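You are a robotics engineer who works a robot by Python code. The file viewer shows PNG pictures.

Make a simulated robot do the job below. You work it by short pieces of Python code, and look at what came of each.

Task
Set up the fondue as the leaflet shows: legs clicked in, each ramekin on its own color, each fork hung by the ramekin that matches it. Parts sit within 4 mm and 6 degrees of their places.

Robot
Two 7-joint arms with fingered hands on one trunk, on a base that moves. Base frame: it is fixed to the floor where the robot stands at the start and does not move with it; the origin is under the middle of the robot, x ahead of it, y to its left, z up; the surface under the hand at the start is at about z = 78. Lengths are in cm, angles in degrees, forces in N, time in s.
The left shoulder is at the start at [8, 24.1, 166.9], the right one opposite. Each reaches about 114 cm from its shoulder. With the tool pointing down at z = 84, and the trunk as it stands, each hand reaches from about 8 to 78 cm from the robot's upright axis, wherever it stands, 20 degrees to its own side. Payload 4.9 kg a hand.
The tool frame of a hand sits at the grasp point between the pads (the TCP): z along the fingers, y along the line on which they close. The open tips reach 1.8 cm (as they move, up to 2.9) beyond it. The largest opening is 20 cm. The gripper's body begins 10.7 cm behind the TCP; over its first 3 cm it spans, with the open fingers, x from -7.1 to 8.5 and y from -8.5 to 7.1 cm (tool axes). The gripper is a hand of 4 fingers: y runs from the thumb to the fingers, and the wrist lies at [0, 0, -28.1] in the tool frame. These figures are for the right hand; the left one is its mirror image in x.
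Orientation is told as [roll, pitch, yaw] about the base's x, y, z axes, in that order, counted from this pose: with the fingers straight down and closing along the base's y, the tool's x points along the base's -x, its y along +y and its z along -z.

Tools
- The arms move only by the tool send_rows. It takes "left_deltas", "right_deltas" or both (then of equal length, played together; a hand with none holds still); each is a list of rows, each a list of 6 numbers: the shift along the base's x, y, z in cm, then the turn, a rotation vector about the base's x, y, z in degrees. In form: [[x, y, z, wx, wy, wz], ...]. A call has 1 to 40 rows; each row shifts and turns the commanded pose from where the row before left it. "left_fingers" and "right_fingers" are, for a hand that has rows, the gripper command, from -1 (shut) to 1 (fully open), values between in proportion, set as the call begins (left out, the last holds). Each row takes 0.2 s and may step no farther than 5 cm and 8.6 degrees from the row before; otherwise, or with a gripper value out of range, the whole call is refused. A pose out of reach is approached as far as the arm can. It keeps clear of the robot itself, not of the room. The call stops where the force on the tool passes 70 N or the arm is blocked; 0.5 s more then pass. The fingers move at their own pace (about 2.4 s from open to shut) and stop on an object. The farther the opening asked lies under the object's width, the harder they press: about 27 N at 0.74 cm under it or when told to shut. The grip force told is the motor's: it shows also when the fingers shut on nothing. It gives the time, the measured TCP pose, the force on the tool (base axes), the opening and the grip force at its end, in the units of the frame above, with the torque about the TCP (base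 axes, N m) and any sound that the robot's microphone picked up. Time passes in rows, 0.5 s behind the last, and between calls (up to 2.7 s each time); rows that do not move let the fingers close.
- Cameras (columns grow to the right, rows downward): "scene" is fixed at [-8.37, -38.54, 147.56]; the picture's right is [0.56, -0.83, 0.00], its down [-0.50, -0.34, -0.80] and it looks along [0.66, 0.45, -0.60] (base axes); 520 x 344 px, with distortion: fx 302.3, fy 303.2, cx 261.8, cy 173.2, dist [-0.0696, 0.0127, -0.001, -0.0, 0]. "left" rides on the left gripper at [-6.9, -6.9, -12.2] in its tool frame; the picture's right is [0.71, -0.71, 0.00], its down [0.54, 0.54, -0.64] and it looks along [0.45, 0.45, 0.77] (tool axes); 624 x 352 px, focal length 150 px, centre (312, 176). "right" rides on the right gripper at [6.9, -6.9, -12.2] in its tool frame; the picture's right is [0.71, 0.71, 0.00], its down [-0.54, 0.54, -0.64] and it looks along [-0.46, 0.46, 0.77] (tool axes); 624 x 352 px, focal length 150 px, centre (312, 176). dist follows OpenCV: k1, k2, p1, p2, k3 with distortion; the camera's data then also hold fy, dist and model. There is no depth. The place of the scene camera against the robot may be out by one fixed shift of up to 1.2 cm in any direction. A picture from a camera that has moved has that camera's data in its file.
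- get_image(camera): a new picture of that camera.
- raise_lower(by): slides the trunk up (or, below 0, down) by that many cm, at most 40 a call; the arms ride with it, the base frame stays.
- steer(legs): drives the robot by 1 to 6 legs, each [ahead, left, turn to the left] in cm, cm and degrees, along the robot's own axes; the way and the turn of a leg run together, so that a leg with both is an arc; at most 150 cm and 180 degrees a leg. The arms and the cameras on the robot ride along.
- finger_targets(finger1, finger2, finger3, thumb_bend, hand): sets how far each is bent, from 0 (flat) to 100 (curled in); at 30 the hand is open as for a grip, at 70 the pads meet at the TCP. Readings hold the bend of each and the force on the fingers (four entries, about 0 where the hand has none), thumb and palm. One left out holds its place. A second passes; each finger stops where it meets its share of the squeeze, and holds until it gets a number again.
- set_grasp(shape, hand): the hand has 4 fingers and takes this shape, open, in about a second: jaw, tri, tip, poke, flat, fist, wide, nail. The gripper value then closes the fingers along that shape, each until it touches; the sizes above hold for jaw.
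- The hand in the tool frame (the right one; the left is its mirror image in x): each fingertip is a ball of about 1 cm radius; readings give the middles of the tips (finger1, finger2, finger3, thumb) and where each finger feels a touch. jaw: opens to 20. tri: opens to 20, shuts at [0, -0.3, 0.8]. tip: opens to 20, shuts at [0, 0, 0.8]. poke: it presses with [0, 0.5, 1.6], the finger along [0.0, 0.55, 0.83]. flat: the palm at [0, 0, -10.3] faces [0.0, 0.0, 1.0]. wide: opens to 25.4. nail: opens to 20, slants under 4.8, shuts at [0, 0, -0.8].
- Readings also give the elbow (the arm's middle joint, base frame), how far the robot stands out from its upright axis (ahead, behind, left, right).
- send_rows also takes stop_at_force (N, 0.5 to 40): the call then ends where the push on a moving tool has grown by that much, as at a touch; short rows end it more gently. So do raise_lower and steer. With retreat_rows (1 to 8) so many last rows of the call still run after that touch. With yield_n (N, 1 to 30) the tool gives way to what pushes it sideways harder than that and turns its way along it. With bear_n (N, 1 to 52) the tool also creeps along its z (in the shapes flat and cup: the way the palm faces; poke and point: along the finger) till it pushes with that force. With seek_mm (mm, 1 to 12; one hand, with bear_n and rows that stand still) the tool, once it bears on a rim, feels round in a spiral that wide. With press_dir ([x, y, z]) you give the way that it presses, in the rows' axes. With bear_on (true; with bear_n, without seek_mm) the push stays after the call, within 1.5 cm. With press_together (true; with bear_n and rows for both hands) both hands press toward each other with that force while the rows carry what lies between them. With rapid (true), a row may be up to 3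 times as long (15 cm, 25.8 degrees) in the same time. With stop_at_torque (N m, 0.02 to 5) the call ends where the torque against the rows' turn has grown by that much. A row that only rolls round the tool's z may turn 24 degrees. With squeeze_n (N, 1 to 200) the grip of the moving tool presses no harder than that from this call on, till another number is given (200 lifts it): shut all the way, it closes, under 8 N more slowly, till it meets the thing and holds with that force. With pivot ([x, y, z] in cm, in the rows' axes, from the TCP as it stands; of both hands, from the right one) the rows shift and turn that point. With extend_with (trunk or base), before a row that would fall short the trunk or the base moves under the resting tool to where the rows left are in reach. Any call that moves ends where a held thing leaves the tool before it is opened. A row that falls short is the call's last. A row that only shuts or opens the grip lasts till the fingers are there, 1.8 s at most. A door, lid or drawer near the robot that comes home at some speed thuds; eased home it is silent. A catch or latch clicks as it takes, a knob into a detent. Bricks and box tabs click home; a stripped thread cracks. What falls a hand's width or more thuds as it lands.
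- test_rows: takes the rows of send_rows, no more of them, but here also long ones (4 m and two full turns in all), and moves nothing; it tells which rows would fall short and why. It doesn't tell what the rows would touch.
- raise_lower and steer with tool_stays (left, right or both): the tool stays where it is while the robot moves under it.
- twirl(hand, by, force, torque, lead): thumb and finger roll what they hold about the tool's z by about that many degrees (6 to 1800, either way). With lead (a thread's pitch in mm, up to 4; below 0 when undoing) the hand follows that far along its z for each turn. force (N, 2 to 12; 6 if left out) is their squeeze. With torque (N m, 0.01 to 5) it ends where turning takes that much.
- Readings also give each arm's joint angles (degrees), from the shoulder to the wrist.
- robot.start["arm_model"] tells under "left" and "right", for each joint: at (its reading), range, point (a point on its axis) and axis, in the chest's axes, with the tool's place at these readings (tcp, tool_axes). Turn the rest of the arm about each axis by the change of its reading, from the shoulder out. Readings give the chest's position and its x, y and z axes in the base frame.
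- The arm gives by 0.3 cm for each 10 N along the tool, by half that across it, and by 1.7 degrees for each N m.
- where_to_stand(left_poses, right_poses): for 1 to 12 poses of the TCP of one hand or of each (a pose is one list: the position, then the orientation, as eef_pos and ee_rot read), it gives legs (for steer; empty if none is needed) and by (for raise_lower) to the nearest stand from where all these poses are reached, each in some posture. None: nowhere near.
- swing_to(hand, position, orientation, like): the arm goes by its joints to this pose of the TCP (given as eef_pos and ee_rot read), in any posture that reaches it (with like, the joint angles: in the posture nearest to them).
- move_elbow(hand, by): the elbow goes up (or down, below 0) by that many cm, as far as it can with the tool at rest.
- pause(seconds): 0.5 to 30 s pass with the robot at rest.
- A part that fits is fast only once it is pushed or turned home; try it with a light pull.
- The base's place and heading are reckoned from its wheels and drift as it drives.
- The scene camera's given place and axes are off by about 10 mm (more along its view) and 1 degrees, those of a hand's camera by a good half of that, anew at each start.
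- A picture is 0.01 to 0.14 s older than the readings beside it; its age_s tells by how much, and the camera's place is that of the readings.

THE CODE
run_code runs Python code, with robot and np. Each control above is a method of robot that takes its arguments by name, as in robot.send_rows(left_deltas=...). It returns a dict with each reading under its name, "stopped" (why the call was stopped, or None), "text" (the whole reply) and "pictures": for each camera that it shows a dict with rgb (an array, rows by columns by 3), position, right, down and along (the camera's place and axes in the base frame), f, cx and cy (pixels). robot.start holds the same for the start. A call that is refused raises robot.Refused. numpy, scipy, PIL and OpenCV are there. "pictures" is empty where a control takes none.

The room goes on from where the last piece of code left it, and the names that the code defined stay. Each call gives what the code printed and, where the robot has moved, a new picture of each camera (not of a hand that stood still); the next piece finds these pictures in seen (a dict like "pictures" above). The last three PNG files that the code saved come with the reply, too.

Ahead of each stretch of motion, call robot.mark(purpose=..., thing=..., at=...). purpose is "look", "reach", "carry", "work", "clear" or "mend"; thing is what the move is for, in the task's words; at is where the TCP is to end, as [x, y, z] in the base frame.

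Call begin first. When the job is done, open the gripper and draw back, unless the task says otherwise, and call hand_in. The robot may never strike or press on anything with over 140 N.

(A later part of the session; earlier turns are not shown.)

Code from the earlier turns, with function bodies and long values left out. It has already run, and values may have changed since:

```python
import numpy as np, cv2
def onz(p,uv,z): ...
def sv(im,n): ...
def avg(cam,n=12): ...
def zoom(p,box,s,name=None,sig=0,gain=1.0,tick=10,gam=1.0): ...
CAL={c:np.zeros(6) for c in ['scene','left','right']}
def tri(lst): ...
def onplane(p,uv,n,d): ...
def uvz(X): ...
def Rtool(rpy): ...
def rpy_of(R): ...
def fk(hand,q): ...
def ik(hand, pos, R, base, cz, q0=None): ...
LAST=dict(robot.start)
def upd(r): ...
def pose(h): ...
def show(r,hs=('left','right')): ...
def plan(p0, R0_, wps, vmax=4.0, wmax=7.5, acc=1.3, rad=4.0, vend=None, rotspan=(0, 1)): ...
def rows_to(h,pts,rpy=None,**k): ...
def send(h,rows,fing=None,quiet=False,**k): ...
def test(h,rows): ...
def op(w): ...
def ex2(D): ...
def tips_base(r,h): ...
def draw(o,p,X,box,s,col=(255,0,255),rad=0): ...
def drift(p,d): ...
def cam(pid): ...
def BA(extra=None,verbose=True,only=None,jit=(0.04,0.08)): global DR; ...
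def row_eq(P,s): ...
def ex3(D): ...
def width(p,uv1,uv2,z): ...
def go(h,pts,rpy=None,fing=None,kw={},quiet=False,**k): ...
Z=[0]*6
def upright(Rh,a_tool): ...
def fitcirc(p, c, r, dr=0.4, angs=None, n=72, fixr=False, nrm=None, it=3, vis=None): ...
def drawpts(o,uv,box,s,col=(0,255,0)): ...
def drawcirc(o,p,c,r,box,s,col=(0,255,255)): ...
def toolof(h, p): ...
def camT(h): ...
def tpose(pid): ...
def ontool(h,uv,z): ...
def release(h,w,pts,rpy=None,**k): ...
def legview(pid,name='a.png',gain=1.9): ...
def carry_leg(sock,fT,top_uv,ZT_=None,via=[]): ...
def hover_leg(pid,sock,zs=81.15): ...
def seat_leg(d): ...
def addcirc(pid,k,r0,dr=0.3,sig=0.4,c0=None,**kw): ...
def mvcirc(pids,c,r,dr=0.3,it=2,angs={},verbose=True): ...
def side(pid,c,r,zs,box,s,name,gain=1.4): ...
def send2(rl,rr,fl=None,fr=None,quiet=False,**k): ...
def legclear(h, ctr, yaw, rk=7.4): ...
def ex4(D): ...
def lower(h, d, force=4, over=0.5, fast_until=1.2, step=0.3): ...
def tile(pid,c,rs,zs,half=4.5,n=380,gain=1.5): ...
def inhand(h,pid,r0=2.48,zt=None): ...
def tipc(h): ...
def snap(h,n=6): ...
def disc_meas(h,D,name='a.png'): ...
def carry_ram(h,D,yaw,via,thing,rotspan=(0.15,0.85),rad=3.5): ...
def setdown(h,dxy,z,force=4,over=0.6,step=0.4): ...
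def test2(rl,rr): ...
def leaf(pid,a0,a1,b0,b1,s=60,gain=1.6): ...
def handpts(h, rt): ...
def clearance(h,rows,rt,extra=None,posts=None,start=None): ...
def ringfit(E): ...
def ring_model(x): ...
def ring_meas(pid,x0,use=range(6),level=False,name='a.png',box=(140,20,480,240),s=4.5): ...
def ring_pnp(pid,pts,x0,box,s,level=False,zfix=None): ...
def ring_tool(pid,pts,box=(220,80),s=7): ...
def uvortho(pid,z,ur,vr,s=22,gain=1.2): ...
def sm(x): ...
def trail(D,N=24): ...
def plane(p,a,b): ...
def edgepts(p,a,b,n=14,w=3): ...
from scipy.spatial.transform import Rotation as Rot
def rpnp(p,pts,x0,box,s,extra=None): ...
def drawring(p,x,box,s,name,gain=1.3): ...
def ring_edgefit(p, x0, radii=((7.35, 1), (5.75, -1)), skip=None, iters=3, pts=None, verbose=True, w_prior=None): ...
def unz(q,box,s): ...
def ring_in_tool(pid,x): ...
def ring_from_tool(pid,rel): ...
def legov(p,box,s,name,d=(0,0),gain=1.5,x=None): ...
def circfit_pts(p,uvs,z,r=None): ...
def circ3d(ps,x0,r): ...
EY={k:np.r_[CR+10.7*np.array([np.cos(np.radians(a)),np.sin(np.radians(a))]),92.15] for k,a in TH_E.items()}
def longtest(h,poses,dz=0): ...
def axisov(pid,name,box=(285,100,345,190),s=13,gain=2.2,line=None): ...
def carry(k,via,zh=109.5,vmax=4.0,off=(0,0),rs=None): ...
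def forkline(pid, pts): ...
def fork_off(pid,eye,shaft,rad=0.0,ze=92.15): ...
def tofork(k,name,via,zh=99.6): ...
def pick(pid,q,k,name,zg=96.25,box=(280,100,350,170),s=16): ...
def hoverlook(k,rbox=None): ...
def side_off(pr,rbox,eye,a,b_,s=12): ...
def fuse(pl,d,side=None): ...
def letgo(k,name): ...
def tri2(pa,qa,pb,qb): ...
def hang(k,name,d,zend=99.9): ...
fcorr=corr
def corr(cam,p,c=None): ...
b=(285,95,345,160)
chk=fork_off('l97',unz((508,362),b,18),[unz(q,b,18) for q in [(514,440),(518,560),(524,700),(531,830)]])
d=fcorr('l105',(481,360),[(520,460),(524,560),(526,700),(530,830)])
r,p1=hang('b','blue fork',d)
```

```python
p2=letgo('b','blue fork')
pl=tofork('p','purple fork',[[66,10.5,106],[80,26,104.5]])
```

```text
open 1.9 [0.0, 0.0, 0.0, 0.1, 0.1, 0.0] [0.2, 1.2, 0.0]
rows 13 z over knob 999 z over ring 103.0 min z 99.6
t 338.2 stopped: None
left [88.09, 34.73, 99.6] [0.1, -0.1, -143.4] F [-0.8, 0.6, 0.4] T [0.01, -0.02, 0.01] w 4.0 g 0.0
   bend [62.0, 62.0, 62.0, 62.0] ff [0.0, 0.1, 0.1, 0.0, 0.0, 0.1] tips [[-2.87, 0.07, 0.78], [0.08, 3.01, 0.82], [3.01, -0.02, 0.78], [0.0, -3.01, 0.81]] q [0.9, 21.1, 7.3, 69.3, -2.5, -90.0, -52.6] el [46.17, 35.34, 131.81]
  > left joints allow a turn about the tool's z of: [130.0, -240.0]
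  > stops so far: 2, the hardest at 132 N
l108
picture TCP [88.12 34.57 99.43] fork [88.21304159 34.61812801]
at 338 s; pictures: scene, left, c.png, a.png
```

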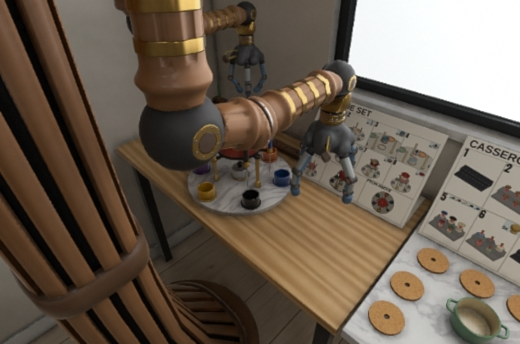

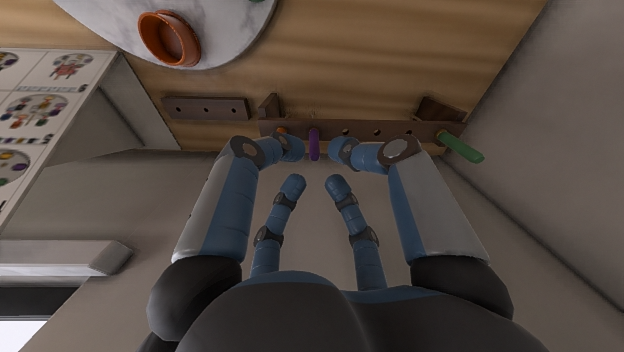

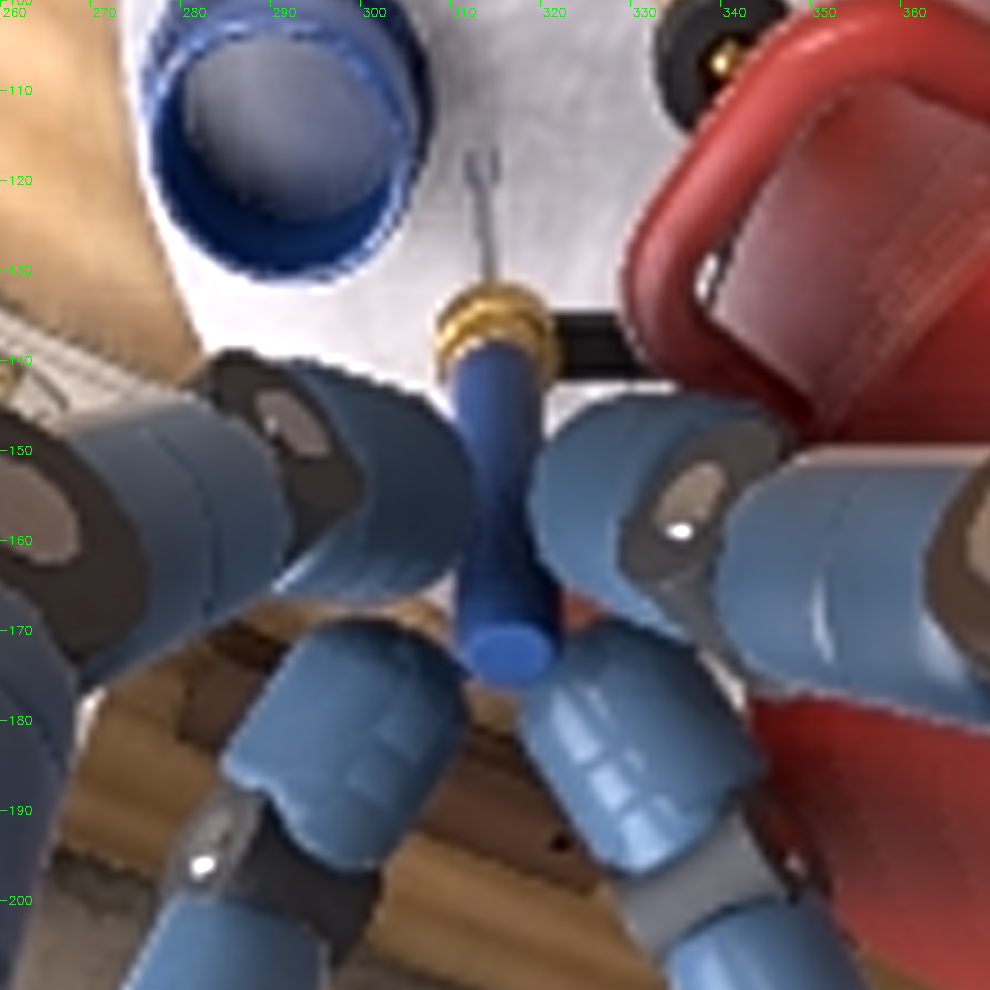

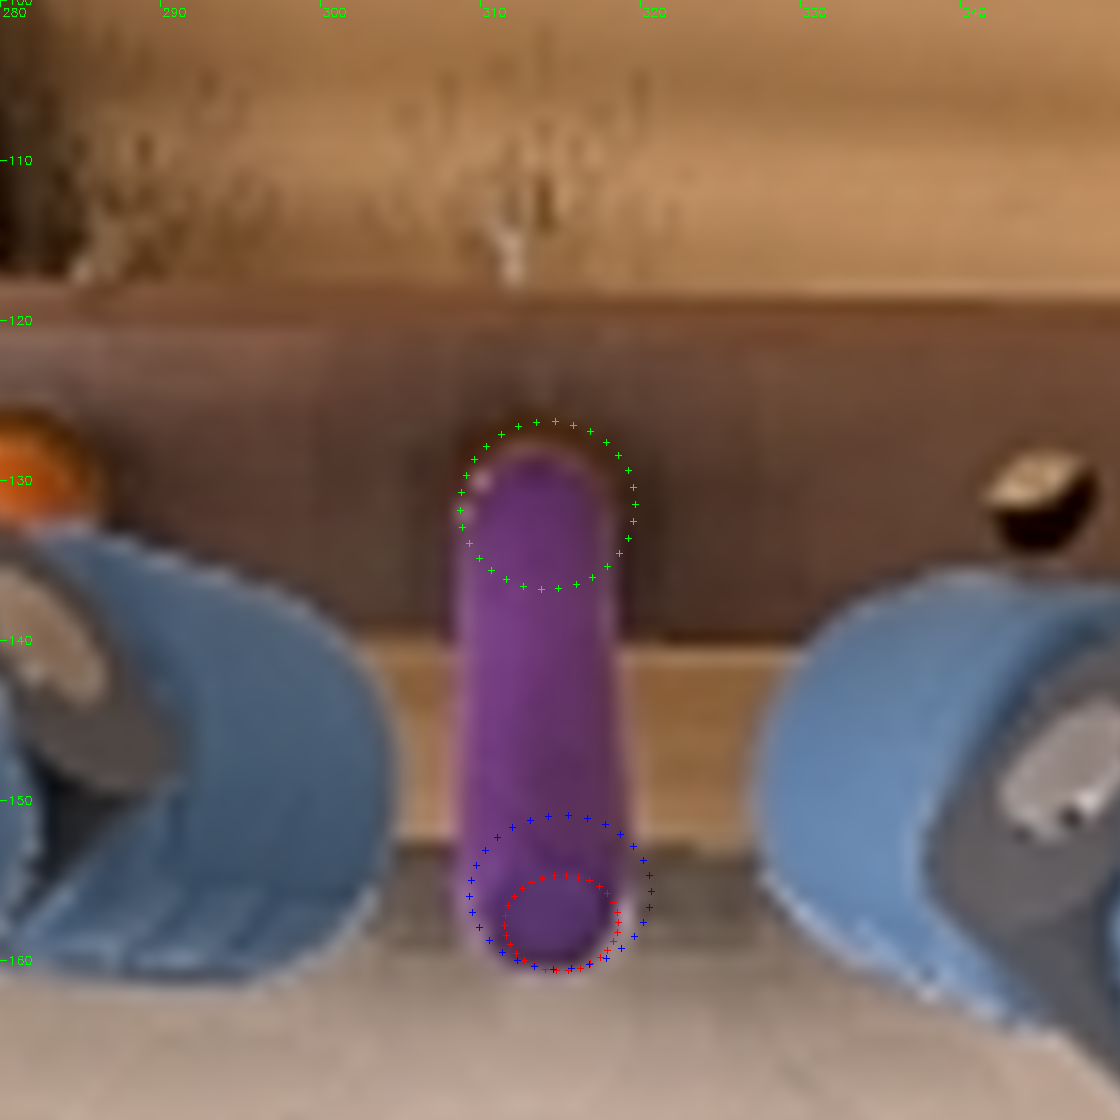

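```python
r,pa=pick('l108',(549,918),'p','purple fork')
if not r['stopped']:
    rl=carry('p',[[80,35.5,110.3],[58,31.8,110.3]],off=(-0.05,-0.05))
    test2(rl,[Z]*len(rl))
    r=send('left',rl)
    pl=snap('left',12); print(pl); axisov(pl,'a.png',box=(285,95,345,160),s=18,gain=1.4)
```

```text
fork top in tool [-0.06  0.06  3.18] shift [-0.   -0.09] dz -3.27
grip at [88.07, 34.7, 96.3] w 0.68 [6.9, 7.8, 6.3, 0.1, 7.6, 0.0] F [0.4, -0.1, 0.0]
Traceback (most recent call last):
  File "code135", line 2, in <module>
    r,pa=pick('l108',(549,918),'p','purple fork')
         ~~~~^^^^^^^^^^^^^^^^^^^^^^^^^^^^^^^^^^^^
  File "code126", line 11, in pick
    assert 0.7<r['left_gripper_width']<1.5
           ^^^^^^^^^^^^^^^^^^^^^^^^^^^^^^^
AssertionError
at 341 s; pictures: scene, left
```

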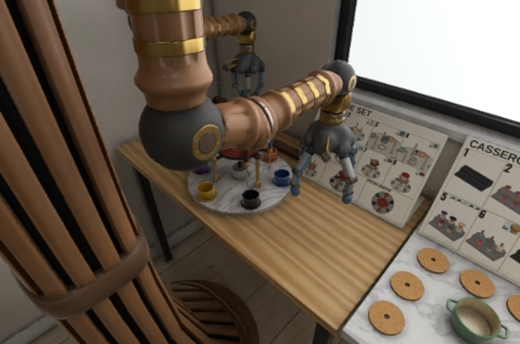

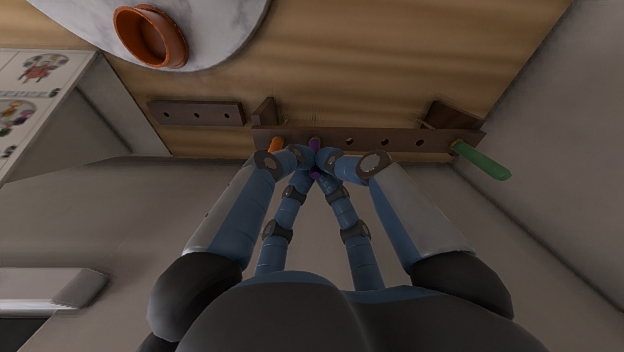

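```python
print(LAST['left_touch'],LAST['left_fingertips'])
pa=snap('left',8)
sv(np.hstack([np.array(axisov(q,None,box=(298,108,332,186),s=13,gain=2.2)) for q in ('l86','l96',pa)]),'a.png')
```

```text
[[-0.76, 0.03, 0.93], [-0.04, 0.7, 0.9], [0.62, 0.02, 0.82], [0.04, -0.62, 0.88]] [[-1.47, 0.0, 0.89], [-0.03, 1.5, 0.85], [1.43, -0.05, 0.74], [0.11, -1.44, 0.78]]
at 341 s; pictures: a.png
```

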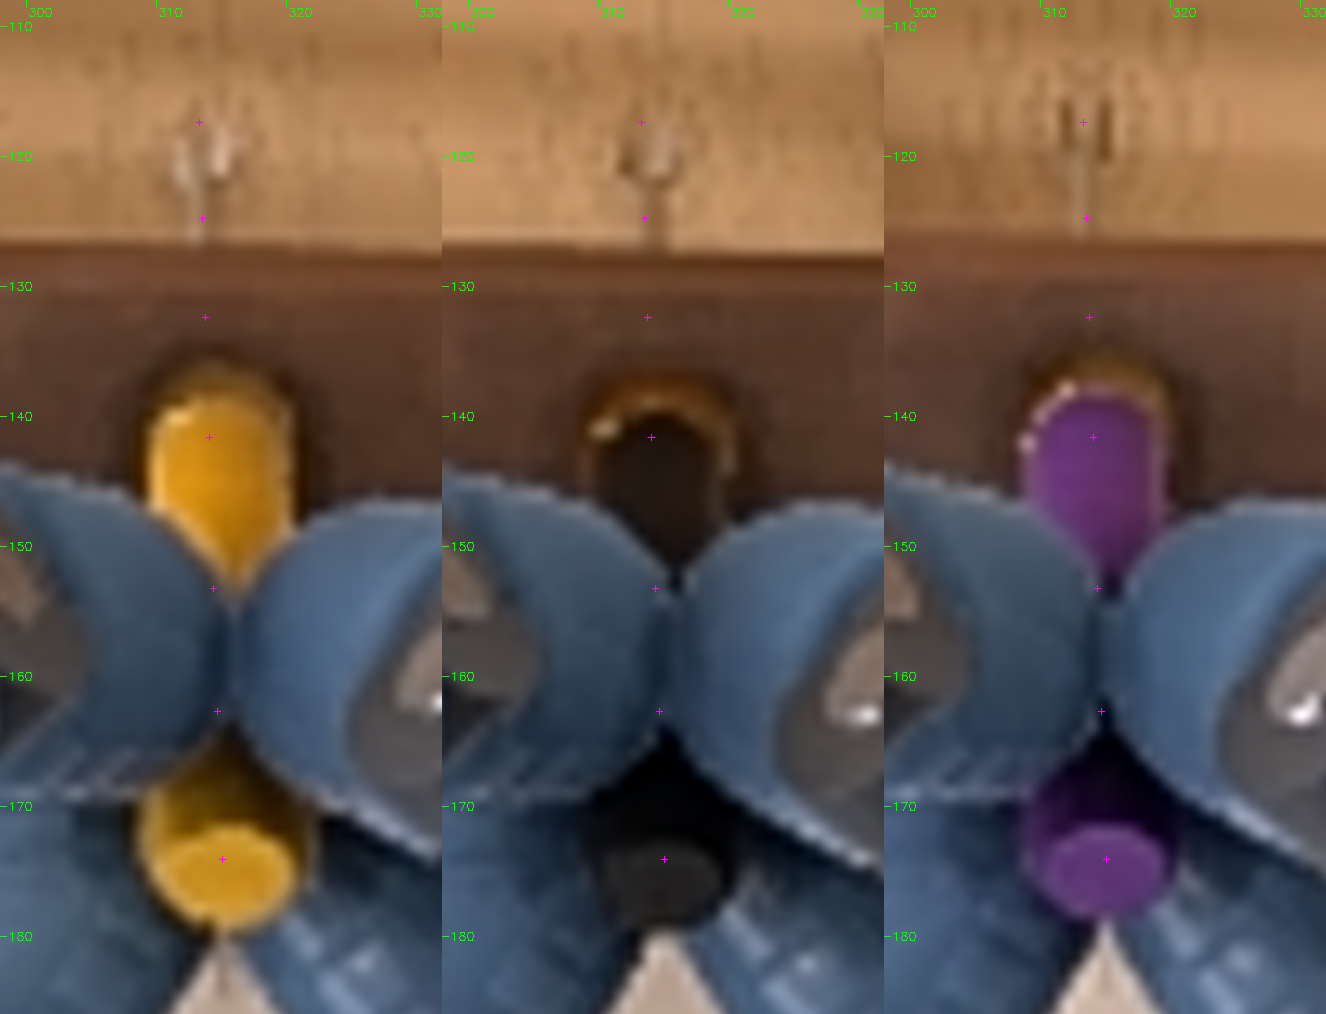

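```python
def drawout(k,name):
    robot.mark(purpose='carry',thing=name,at=[float(EY[k][0]),float(EY[k][1]),99.8])
    r=send('left',[[0,0,0.5,0,0,0]]*21,stop_at_force=4,quiet=True)
    print('out',r['left_eef_pos'],r['stopped'],r['left_finger forces'],r['left_gripper_width']); return r
r=drawout('p','purple fork')
if not r['stopped'] and r['left_finger forces'][1]>5:
    rl=carry('p',[[80,35.5,110.3],[58,31.8,110.3]],off=(-0.05,-0.05))
    test2(rl,[Z]*len(rl))
    r=send('left',rl)
    pl=snap('left',12); print(pl); axisov(pl,'a.png',box=(285,95,345,160),s=18,gain=1.4)
```

```text
out [88.09, 34.56, 106.7] None [7.2, 7.4, 6.2, 0.0, 7.8, 0.1] 0.67
rows 12 min r 10.7 handles 3.1 hung 10.6 rack forks 4.8 min z near ring 109.5
12 min gap 44.8 every row is in reach
t 348.7 stopped: None
left [55.62, 27.56, 109.51] [-0.1, 0.1, -114.4] F [-0.5, 0.1, -0.2] T [0.02, 0.03, -0.02] w 0.72 g 9.9
   bend [68.0, 68.0, 68.0, 68.0] ff [9.9, 10.3, 8.3, 0.0, 10.1, 0.0] tips [[-1.42, -0.02, 0.8], [0.04, 1.41, 0.86], [1.43, -0.05, 0.74], [-0.02, -1.47, 0.84]] q [-6.5, -17.8, -3.4, 126.8, -1.3, -109.0, -6.5] el [17.02, 39.71, 128.3]
  > left_touch: [[-0.64, 0.01, 0.79], [-0.01, 0.69, 0.88], [0.57, 0.02, 0.88], [-0.04, -0.66, 0.74]]
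  > left joints allow a turn about the tool's z of: [220.0, -110.0]
  > stops so far: 2, the hardest at 132 N
l110
at 349 s; pictures: scene, left, a.png
```

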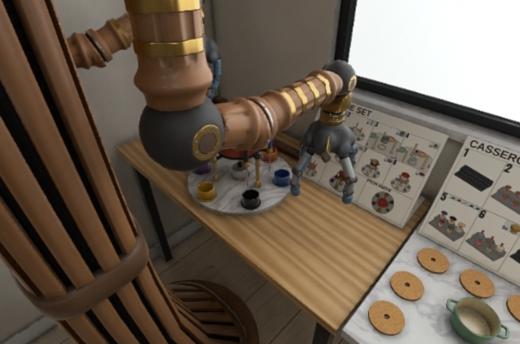

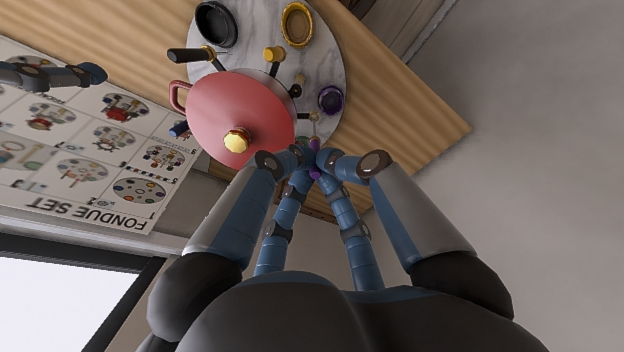

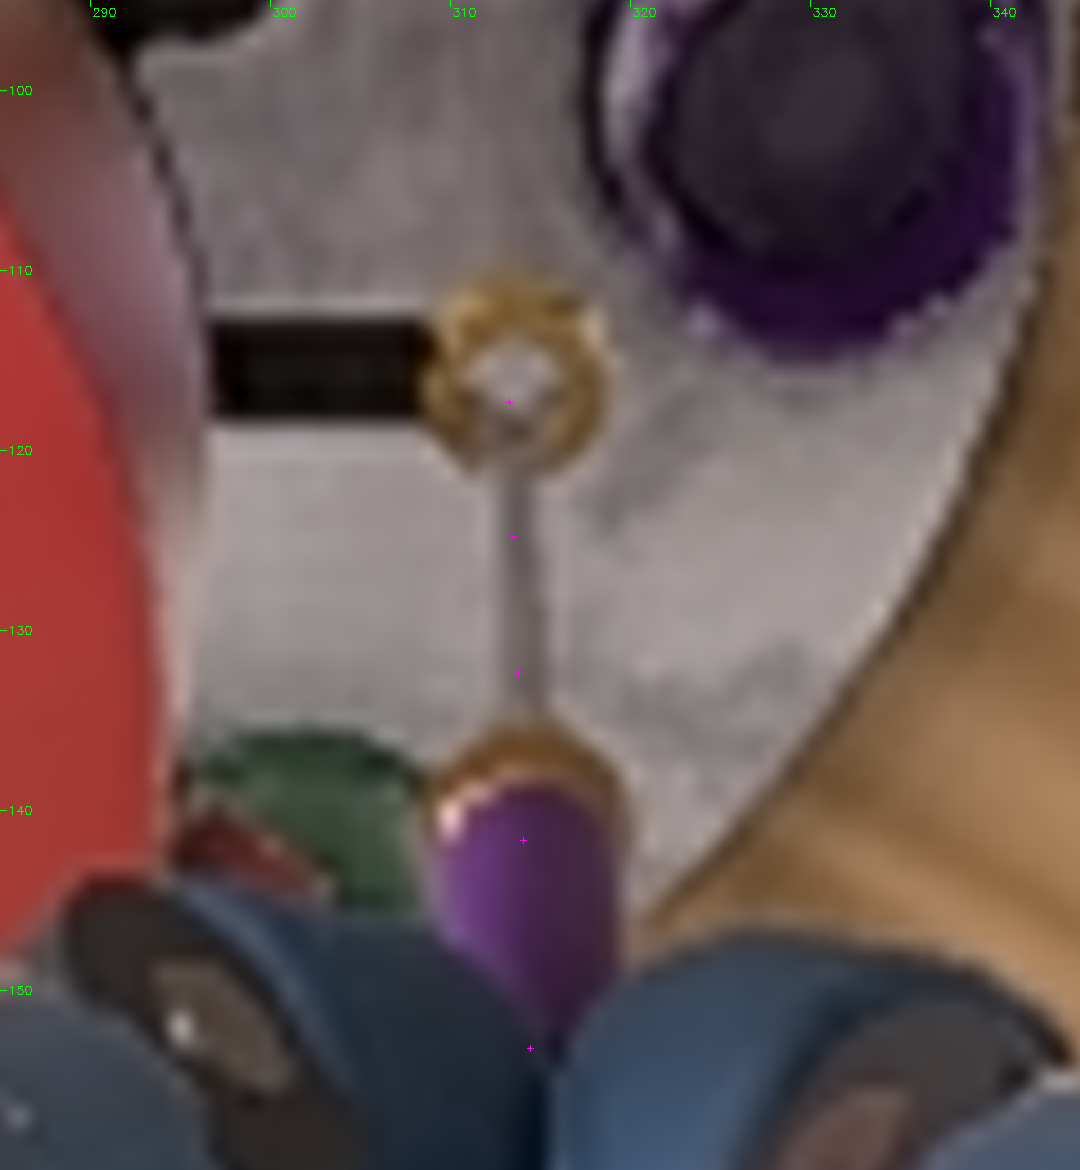

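```python
b=(285,95,345,160)
d=fcorr('l110',(514,386),[(517,500),(521,600),(524,700),(528,830)],rad=-0.1); print(d)
assert np.linalg.norm(d)<0.7
r,p1=hang('p','purple fork',d,zend=99.95)
```

```text
eyelet in tool [-0.02  0.02 17.35] shaft [[14.12, -0.03], [11.72, -0.02], [9.63, -0.02], [7.3, -0.02]] need lat 0.01 away 0.10 base [0.09 0.04 0.  ]
[0.0683926  0.03147563]
down [55.72, 27.57, 100.07] None [0.1, 0.7, -0.2] [10.1, 10.6, 9.0, 0.1, 11.0, 0.1]
at 354 s; pictures: scene, left, a.png
```

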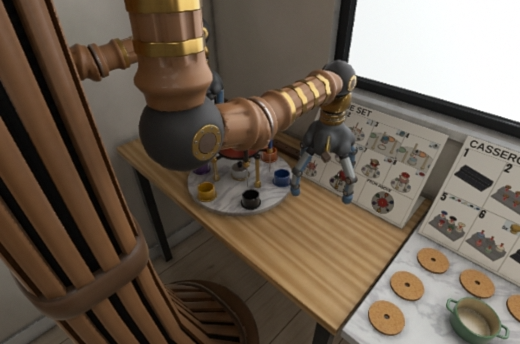

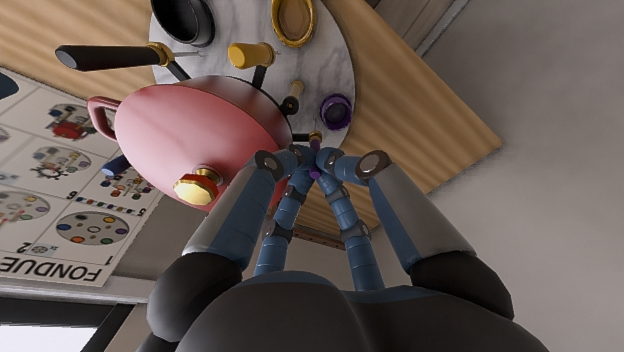

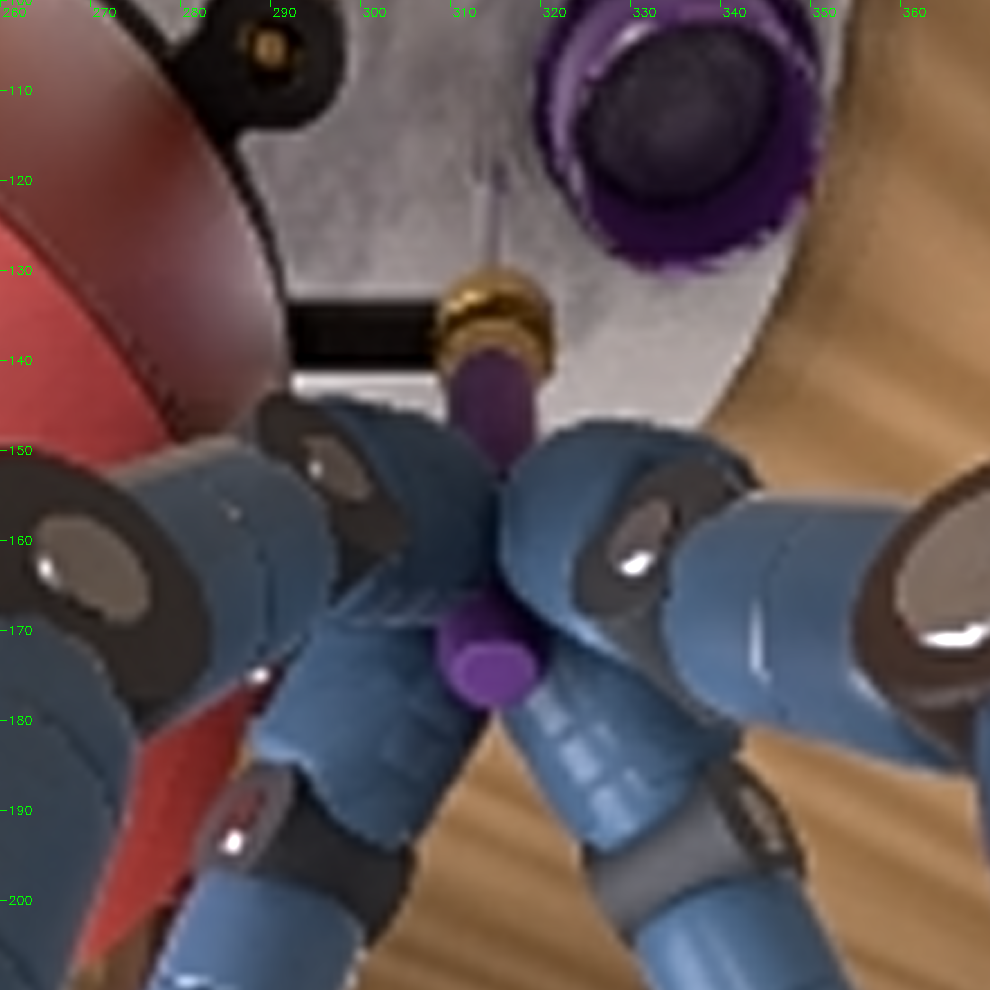

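```python
p2=letgo('p','purple fork')
pl=tofork('g','green fork',[[59,30.5,105],[82,47.5,104]])
```

```text
open 1.92 [0.1, 0.0, 0.0, 0.0, 0.0, 0.0] [-0.5, 0.7, 0.0]
rows 14 z over knob 999 z over ring 103.1 min z 99.6
t 359.6 stopped: None
left [91.18, 54.25, 99.57] [0.3, -0.3, -143.3] F [0.7, 0.4, 0.0] T [-0.02, -0.02, 0.01] w 4.01 g 0.0
   bend [62.0, 62.0, 62.0, 62.0] ff [0.0, 0.1, 0.0, 0.0, 0.0, 0.0] tips [[-2.91, -0.03, 0.77], [0.01, 2.98, 0.75], [2.97, -0.01, 0.75], [0.09, -3.04, 0.74]] q [15.3, 30.0, 14.7, 56.2, -6.9, -85.5, -72.2] el [52.26, 41.5, 135.11]
  > left joints allow a turn about the tool's z of: [110.0, -260.0]
  > stops so far: 2, the hardest at 132 N
l113
picture TCP [91.22 54.14 99.47] fork [91.21350082 53.96996007]
at 360 s; pictures: scene, left, c.png, a.png
```

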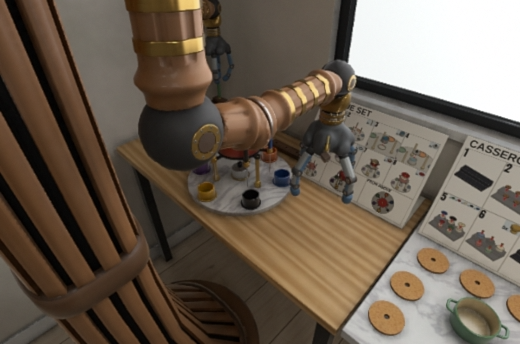

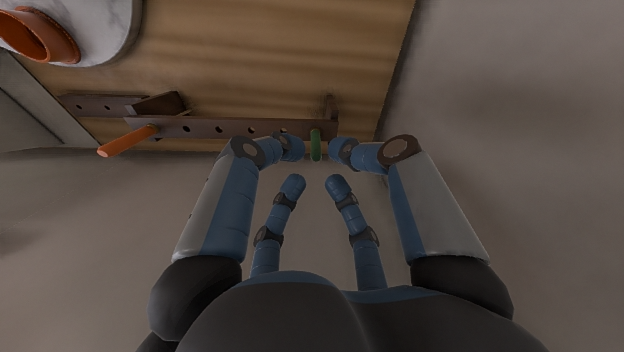

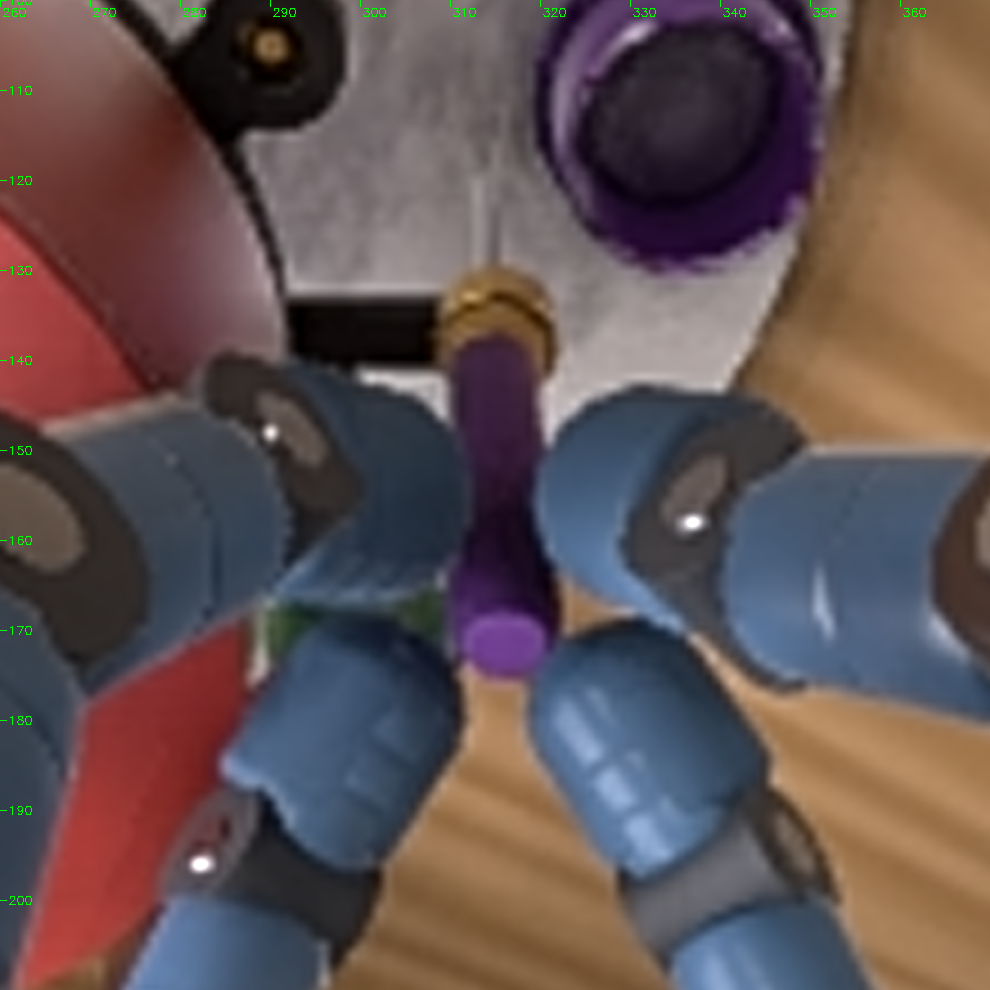

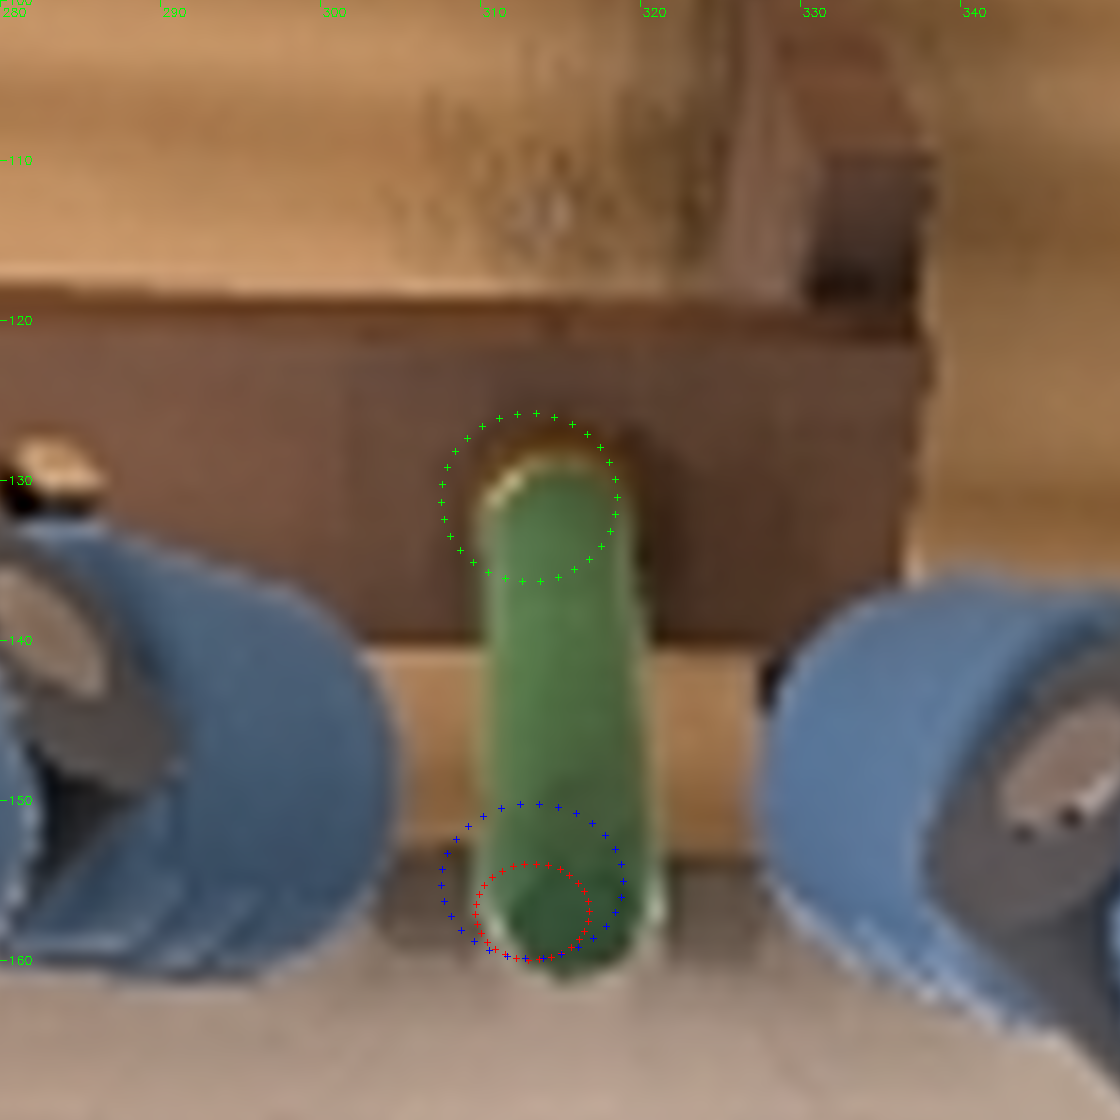

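```python
def pick(pid,q,k,name,zg=96.2,box=(280,100,350,170),s=16):
    p=cam(pid); Pt,Rt=tpose(pid); X=onz(p,unz(q,box,s),96.25)
    d=(X-Pt)[:2]; z0=(Pt[2]+LAST['left_eef_pos'][2])/2; dz=zg-z0
    print('shift',d.round(2),'dz',round(dz,2)); assert np.linalg.norm(d)<0.7
    rows=[[d[0]*f,d[1]*f,dz*g,0,0,0] for f,g in ((0.5,0.2),(0.5,0.4),(0,0.29),(0,0.11))]
    r=send('left',rows,fing=op(3.2),quiet=True)
    r=send('left',[Z]*5,fing=-1,squeeze_n=10,quiet=True)
    print('grip at',r['left_eef_pos'],'w',r['left_gripper_width'],r['left_finger forces'],'F',r['left_contact_force'])
    assert min(np.array(r['left_finger forces'])[[0,1,2,4]])>3
    pa=snap('left',6)
    return drawout(k,name),pa
r,pa=pick('l113',(571,922),'g','green fork')
if not r['stopped'] and r['left_finger forces'][1]>5:
    rl=carry('g',[[83,48,110.3],[70,30,110.3]],off=(-0.05,0.0))
    test2(rl,[Z]*len(rl))
    r=send('left',rl)
    pl=snap('left',12); print(pl); axisov(pl,'a.png',box=(285,95,345,160),s=18,gain=1.5)
    axisov(pa,'b.png',box=(298,108,332,186),s=13,gain=2.2)
```

```text
shift [0.07 0.05] dz -3.32
grip at [91.17, 54.35, 96.24] w 0.94 [6.2, 7.0, 6.6, 0.1, 6.9, 0.0] F [-0.2, -0.1, -0.4]
out [91.29, 54.26, 106.81] None [5.6, 6.4, 6.2, 0.0, 6.6, 0.1] 0.93
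rows 13 min r 10.7 handles 3.5 hung 10.7 rack forks 14.3 min z near ring 109.5
13 min gap 44.1 every row is in reach
t 371.7 stopped: None
left [66.27, 25.77, 109.43] [-0.5, 0.2, -174.5] F [-0.2, -0.2, -1.1] T [0.02, 0.01, -0.01] w 1.0 g 10.0
   bend [69.0, 69.0, 68.0, 68.0] ff [7.8, 9.2, 8.6, 0.0, 9.7, 0.0] tips [[-1.36, 0.01, 0.63], [-0.04, 1.39, 0.7], [1.38, 0.05, 0.84], [-0.01, -1.4, 0.78]] q [-7.6, -3.9, -0.7, 114.3, -0.5, -110.3, -67.8] el [27.6, 37.25, 127.17]
  > left_touch: [[-0.62, 0.02, 0.82], [0.04, 0.67, 0.79], [0.7, 0.04, 0.82], [0.05, -0.69, 0.85]]
  > left joints allow a turn about the tool's z of: [100.0, -240.0]
  > stops so far: 2, the hardest at 132 N
l115
at 372 s; pictures: scene, left, a.png, b.png
```

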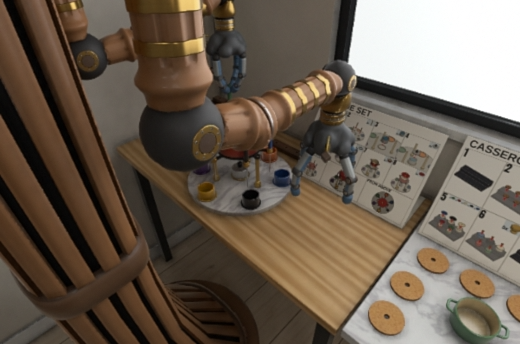

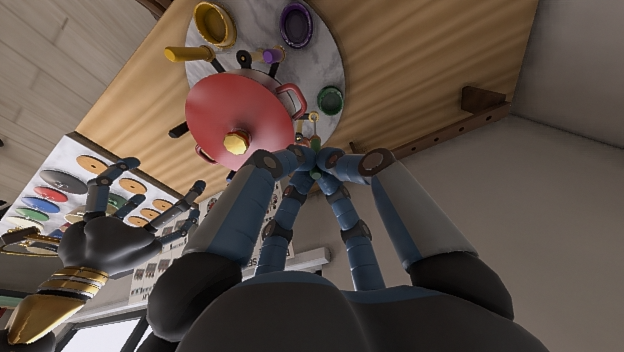

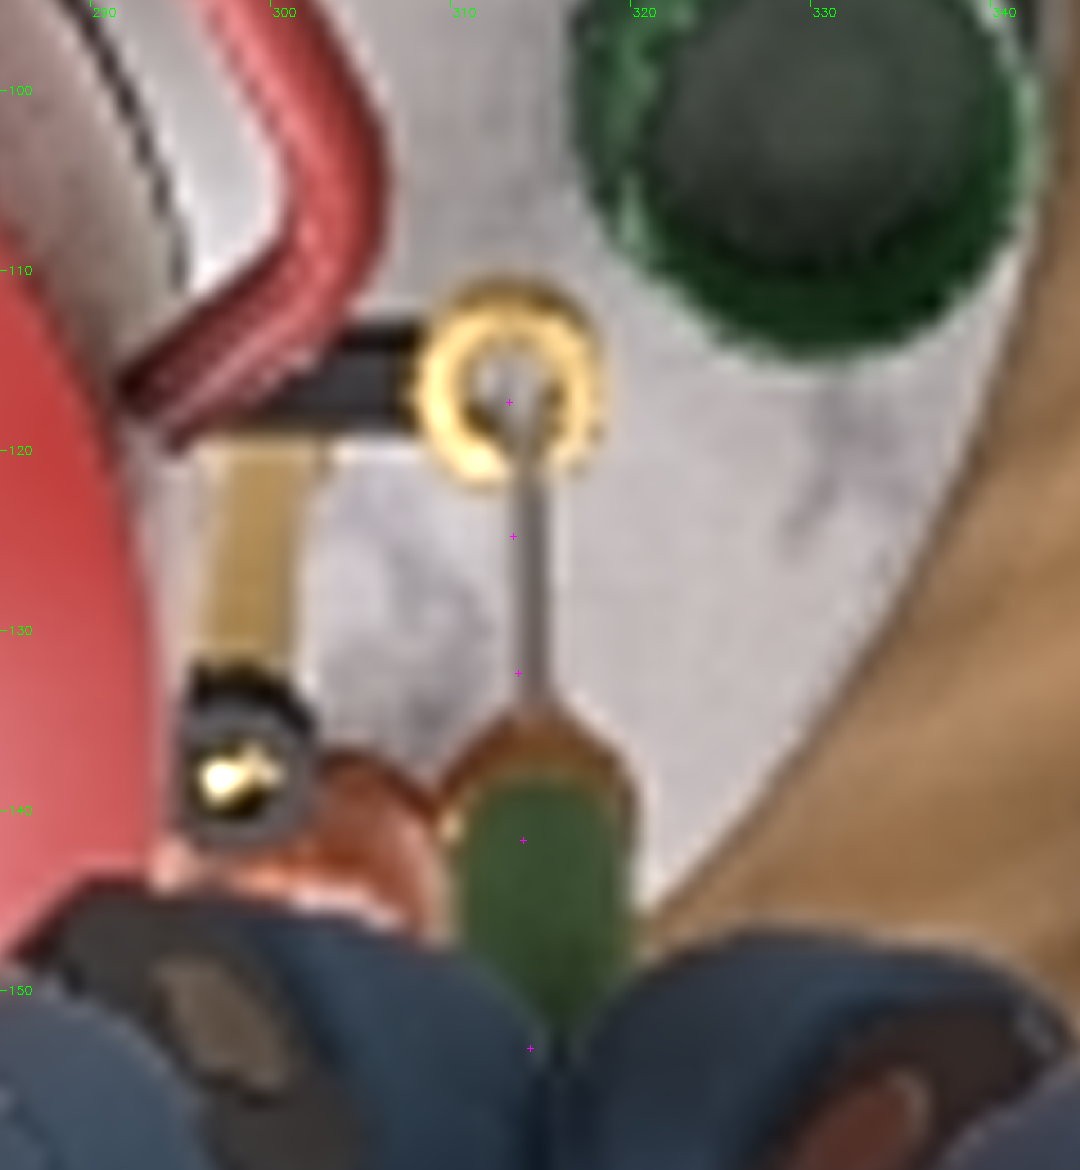

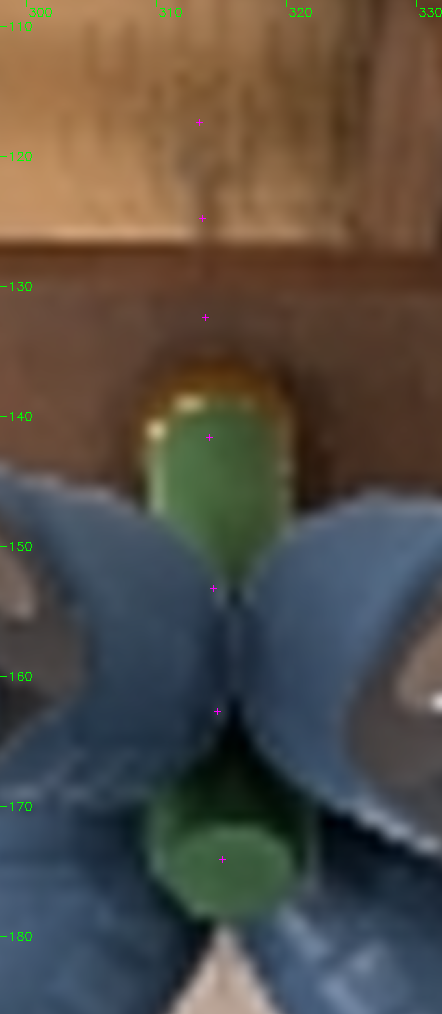

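```python
b=(285,95,345,160)
d=fcorr('l115',(512,390),[(528,480),(532,580),(536,690),(540,830)],rad=0.0); print(d)
def hang(k,name,d,zend=99.9,tipaway=0.0):
    P,R=pose('left'); aw=R@np.array([1,1,0])/np.sqrt(2); w=np.degrees(tipaway/16.5)*np.array([aw[1],-aw[0]])
    z0=LAST['left_eef_pos'][2]; dz=z0-zend-1.2-0.37; n=int(np.ceil(dz/0.5))
    rows=[[d[0]*0.6,d[1]*0.6,-0.05,w[0]*0.6,w[1]*0.6,0],[d[0]*0.4,d[1]*0.4,-0.15,w[0]*0.4,w[1]*0.4,0],[0,0,-0.25,0,0,0],[0,0,-0.35,0,0,0],[0,0,-0.4,0,0,0]]+[[0,0,-dz/n,0,0,0]]*n+[[0,0,-0.25,0,0,0],[0,0,-0.12,0,0,0]]
    r=send('left',rows,stop_at_force=2.5,quiet=True)
    print('down',r['left_eef_pos'],r['left_ee_rot'],r['stopped'],r['left_contact_force'],r['left_finger forces'])
    p1=snap('left',8); zoom(cam(p1),(260,100,370,210),9,name='a.png',gain=1.5)
    return r,p1
r,p1=hang('g','green fork',d,zend=99.92,tipaway=0.35)
```

```text
eyelet in tool [-0.05  0.03 17.18] shaft [[14.65, 0.08], [12.17, 0.08], [9.83, 0.08], [7.3, 0.07]] need lat -0.14 away -0.02 base [-0.1 -0.1 -0. ]
[-0.09777373 -0.09970931]
down [66.29, 25.66, 99.92] [0.5, 1.1, -174.5] None [0.3, 0.2, -0.9] [7.4, 9.1, 8.2, 0.0, 9.1, 0.1]
at 377 s; pictures: scene, left, a.png
```

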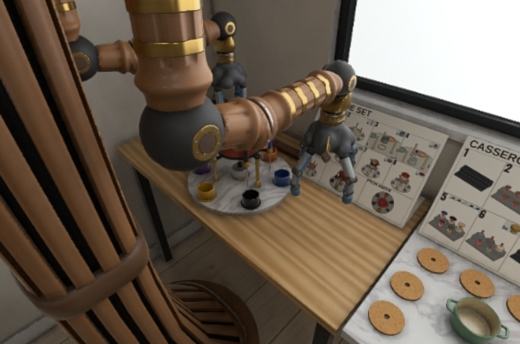

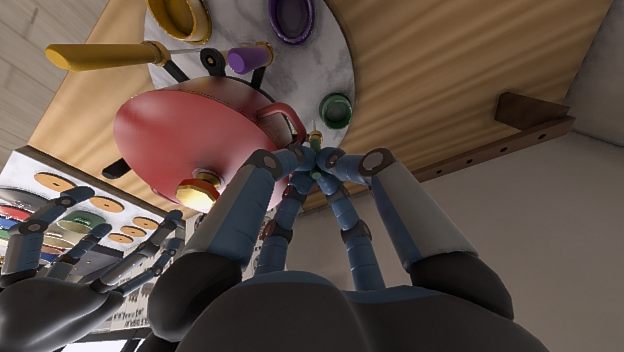

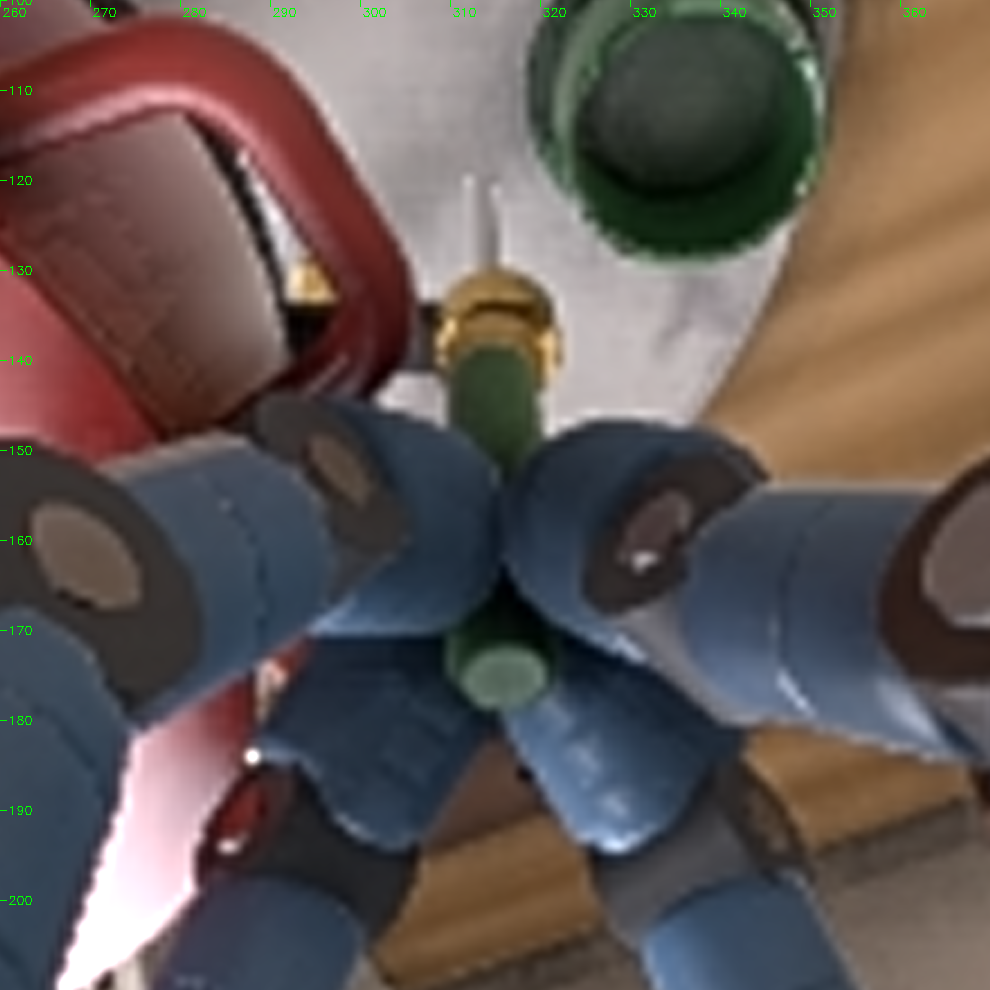

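```python
p2=letgo('g','green fork')
pl=tofork('o','orange fork',[[70,26.3,104.3],[82,29,103]])
```

```text
open 1.91 [0.0, 0.0, 0.0, 0.1, 0.0, 0.0] [-0.4, 0.7, -1.0]
rows 9 z over knob 999 z over ring 102.9 min z 99.6
t 381.3 stopped: None
left [87.47, 29.8, 99.59] [0.0, -0.3, -143.8] F [0.2, -0.4, 0.1] T [0.0, -0.02, 0.03] w 4.15 g 0.1
   bend [62.0, 62.0, 62.0, 62.0] ff [0.1, 0.1, 0.1, 0.0, 0.1, 0.0] tips [[-2.97, -0.03, 0.86], [0.1, 2.94, 0.75], [2.99, -0.04, 0.78], [0.0, -3.03, 0.8]] q [-2.1, 21.0, 5.1, 69.5, -1.6, -90.5, -48.1] el [46.16, 34.45, 131.79]
  > left joints allow a turn about the tool's z of: [130.0, -260.0]
  > stops so far: 2, the hardest at 132 N
l118
picture TCP [87.62 29.8  99.61] fork [87.48001186 29.75055598]
at 381 s; pictures: scene, left, c.png, a.png
```

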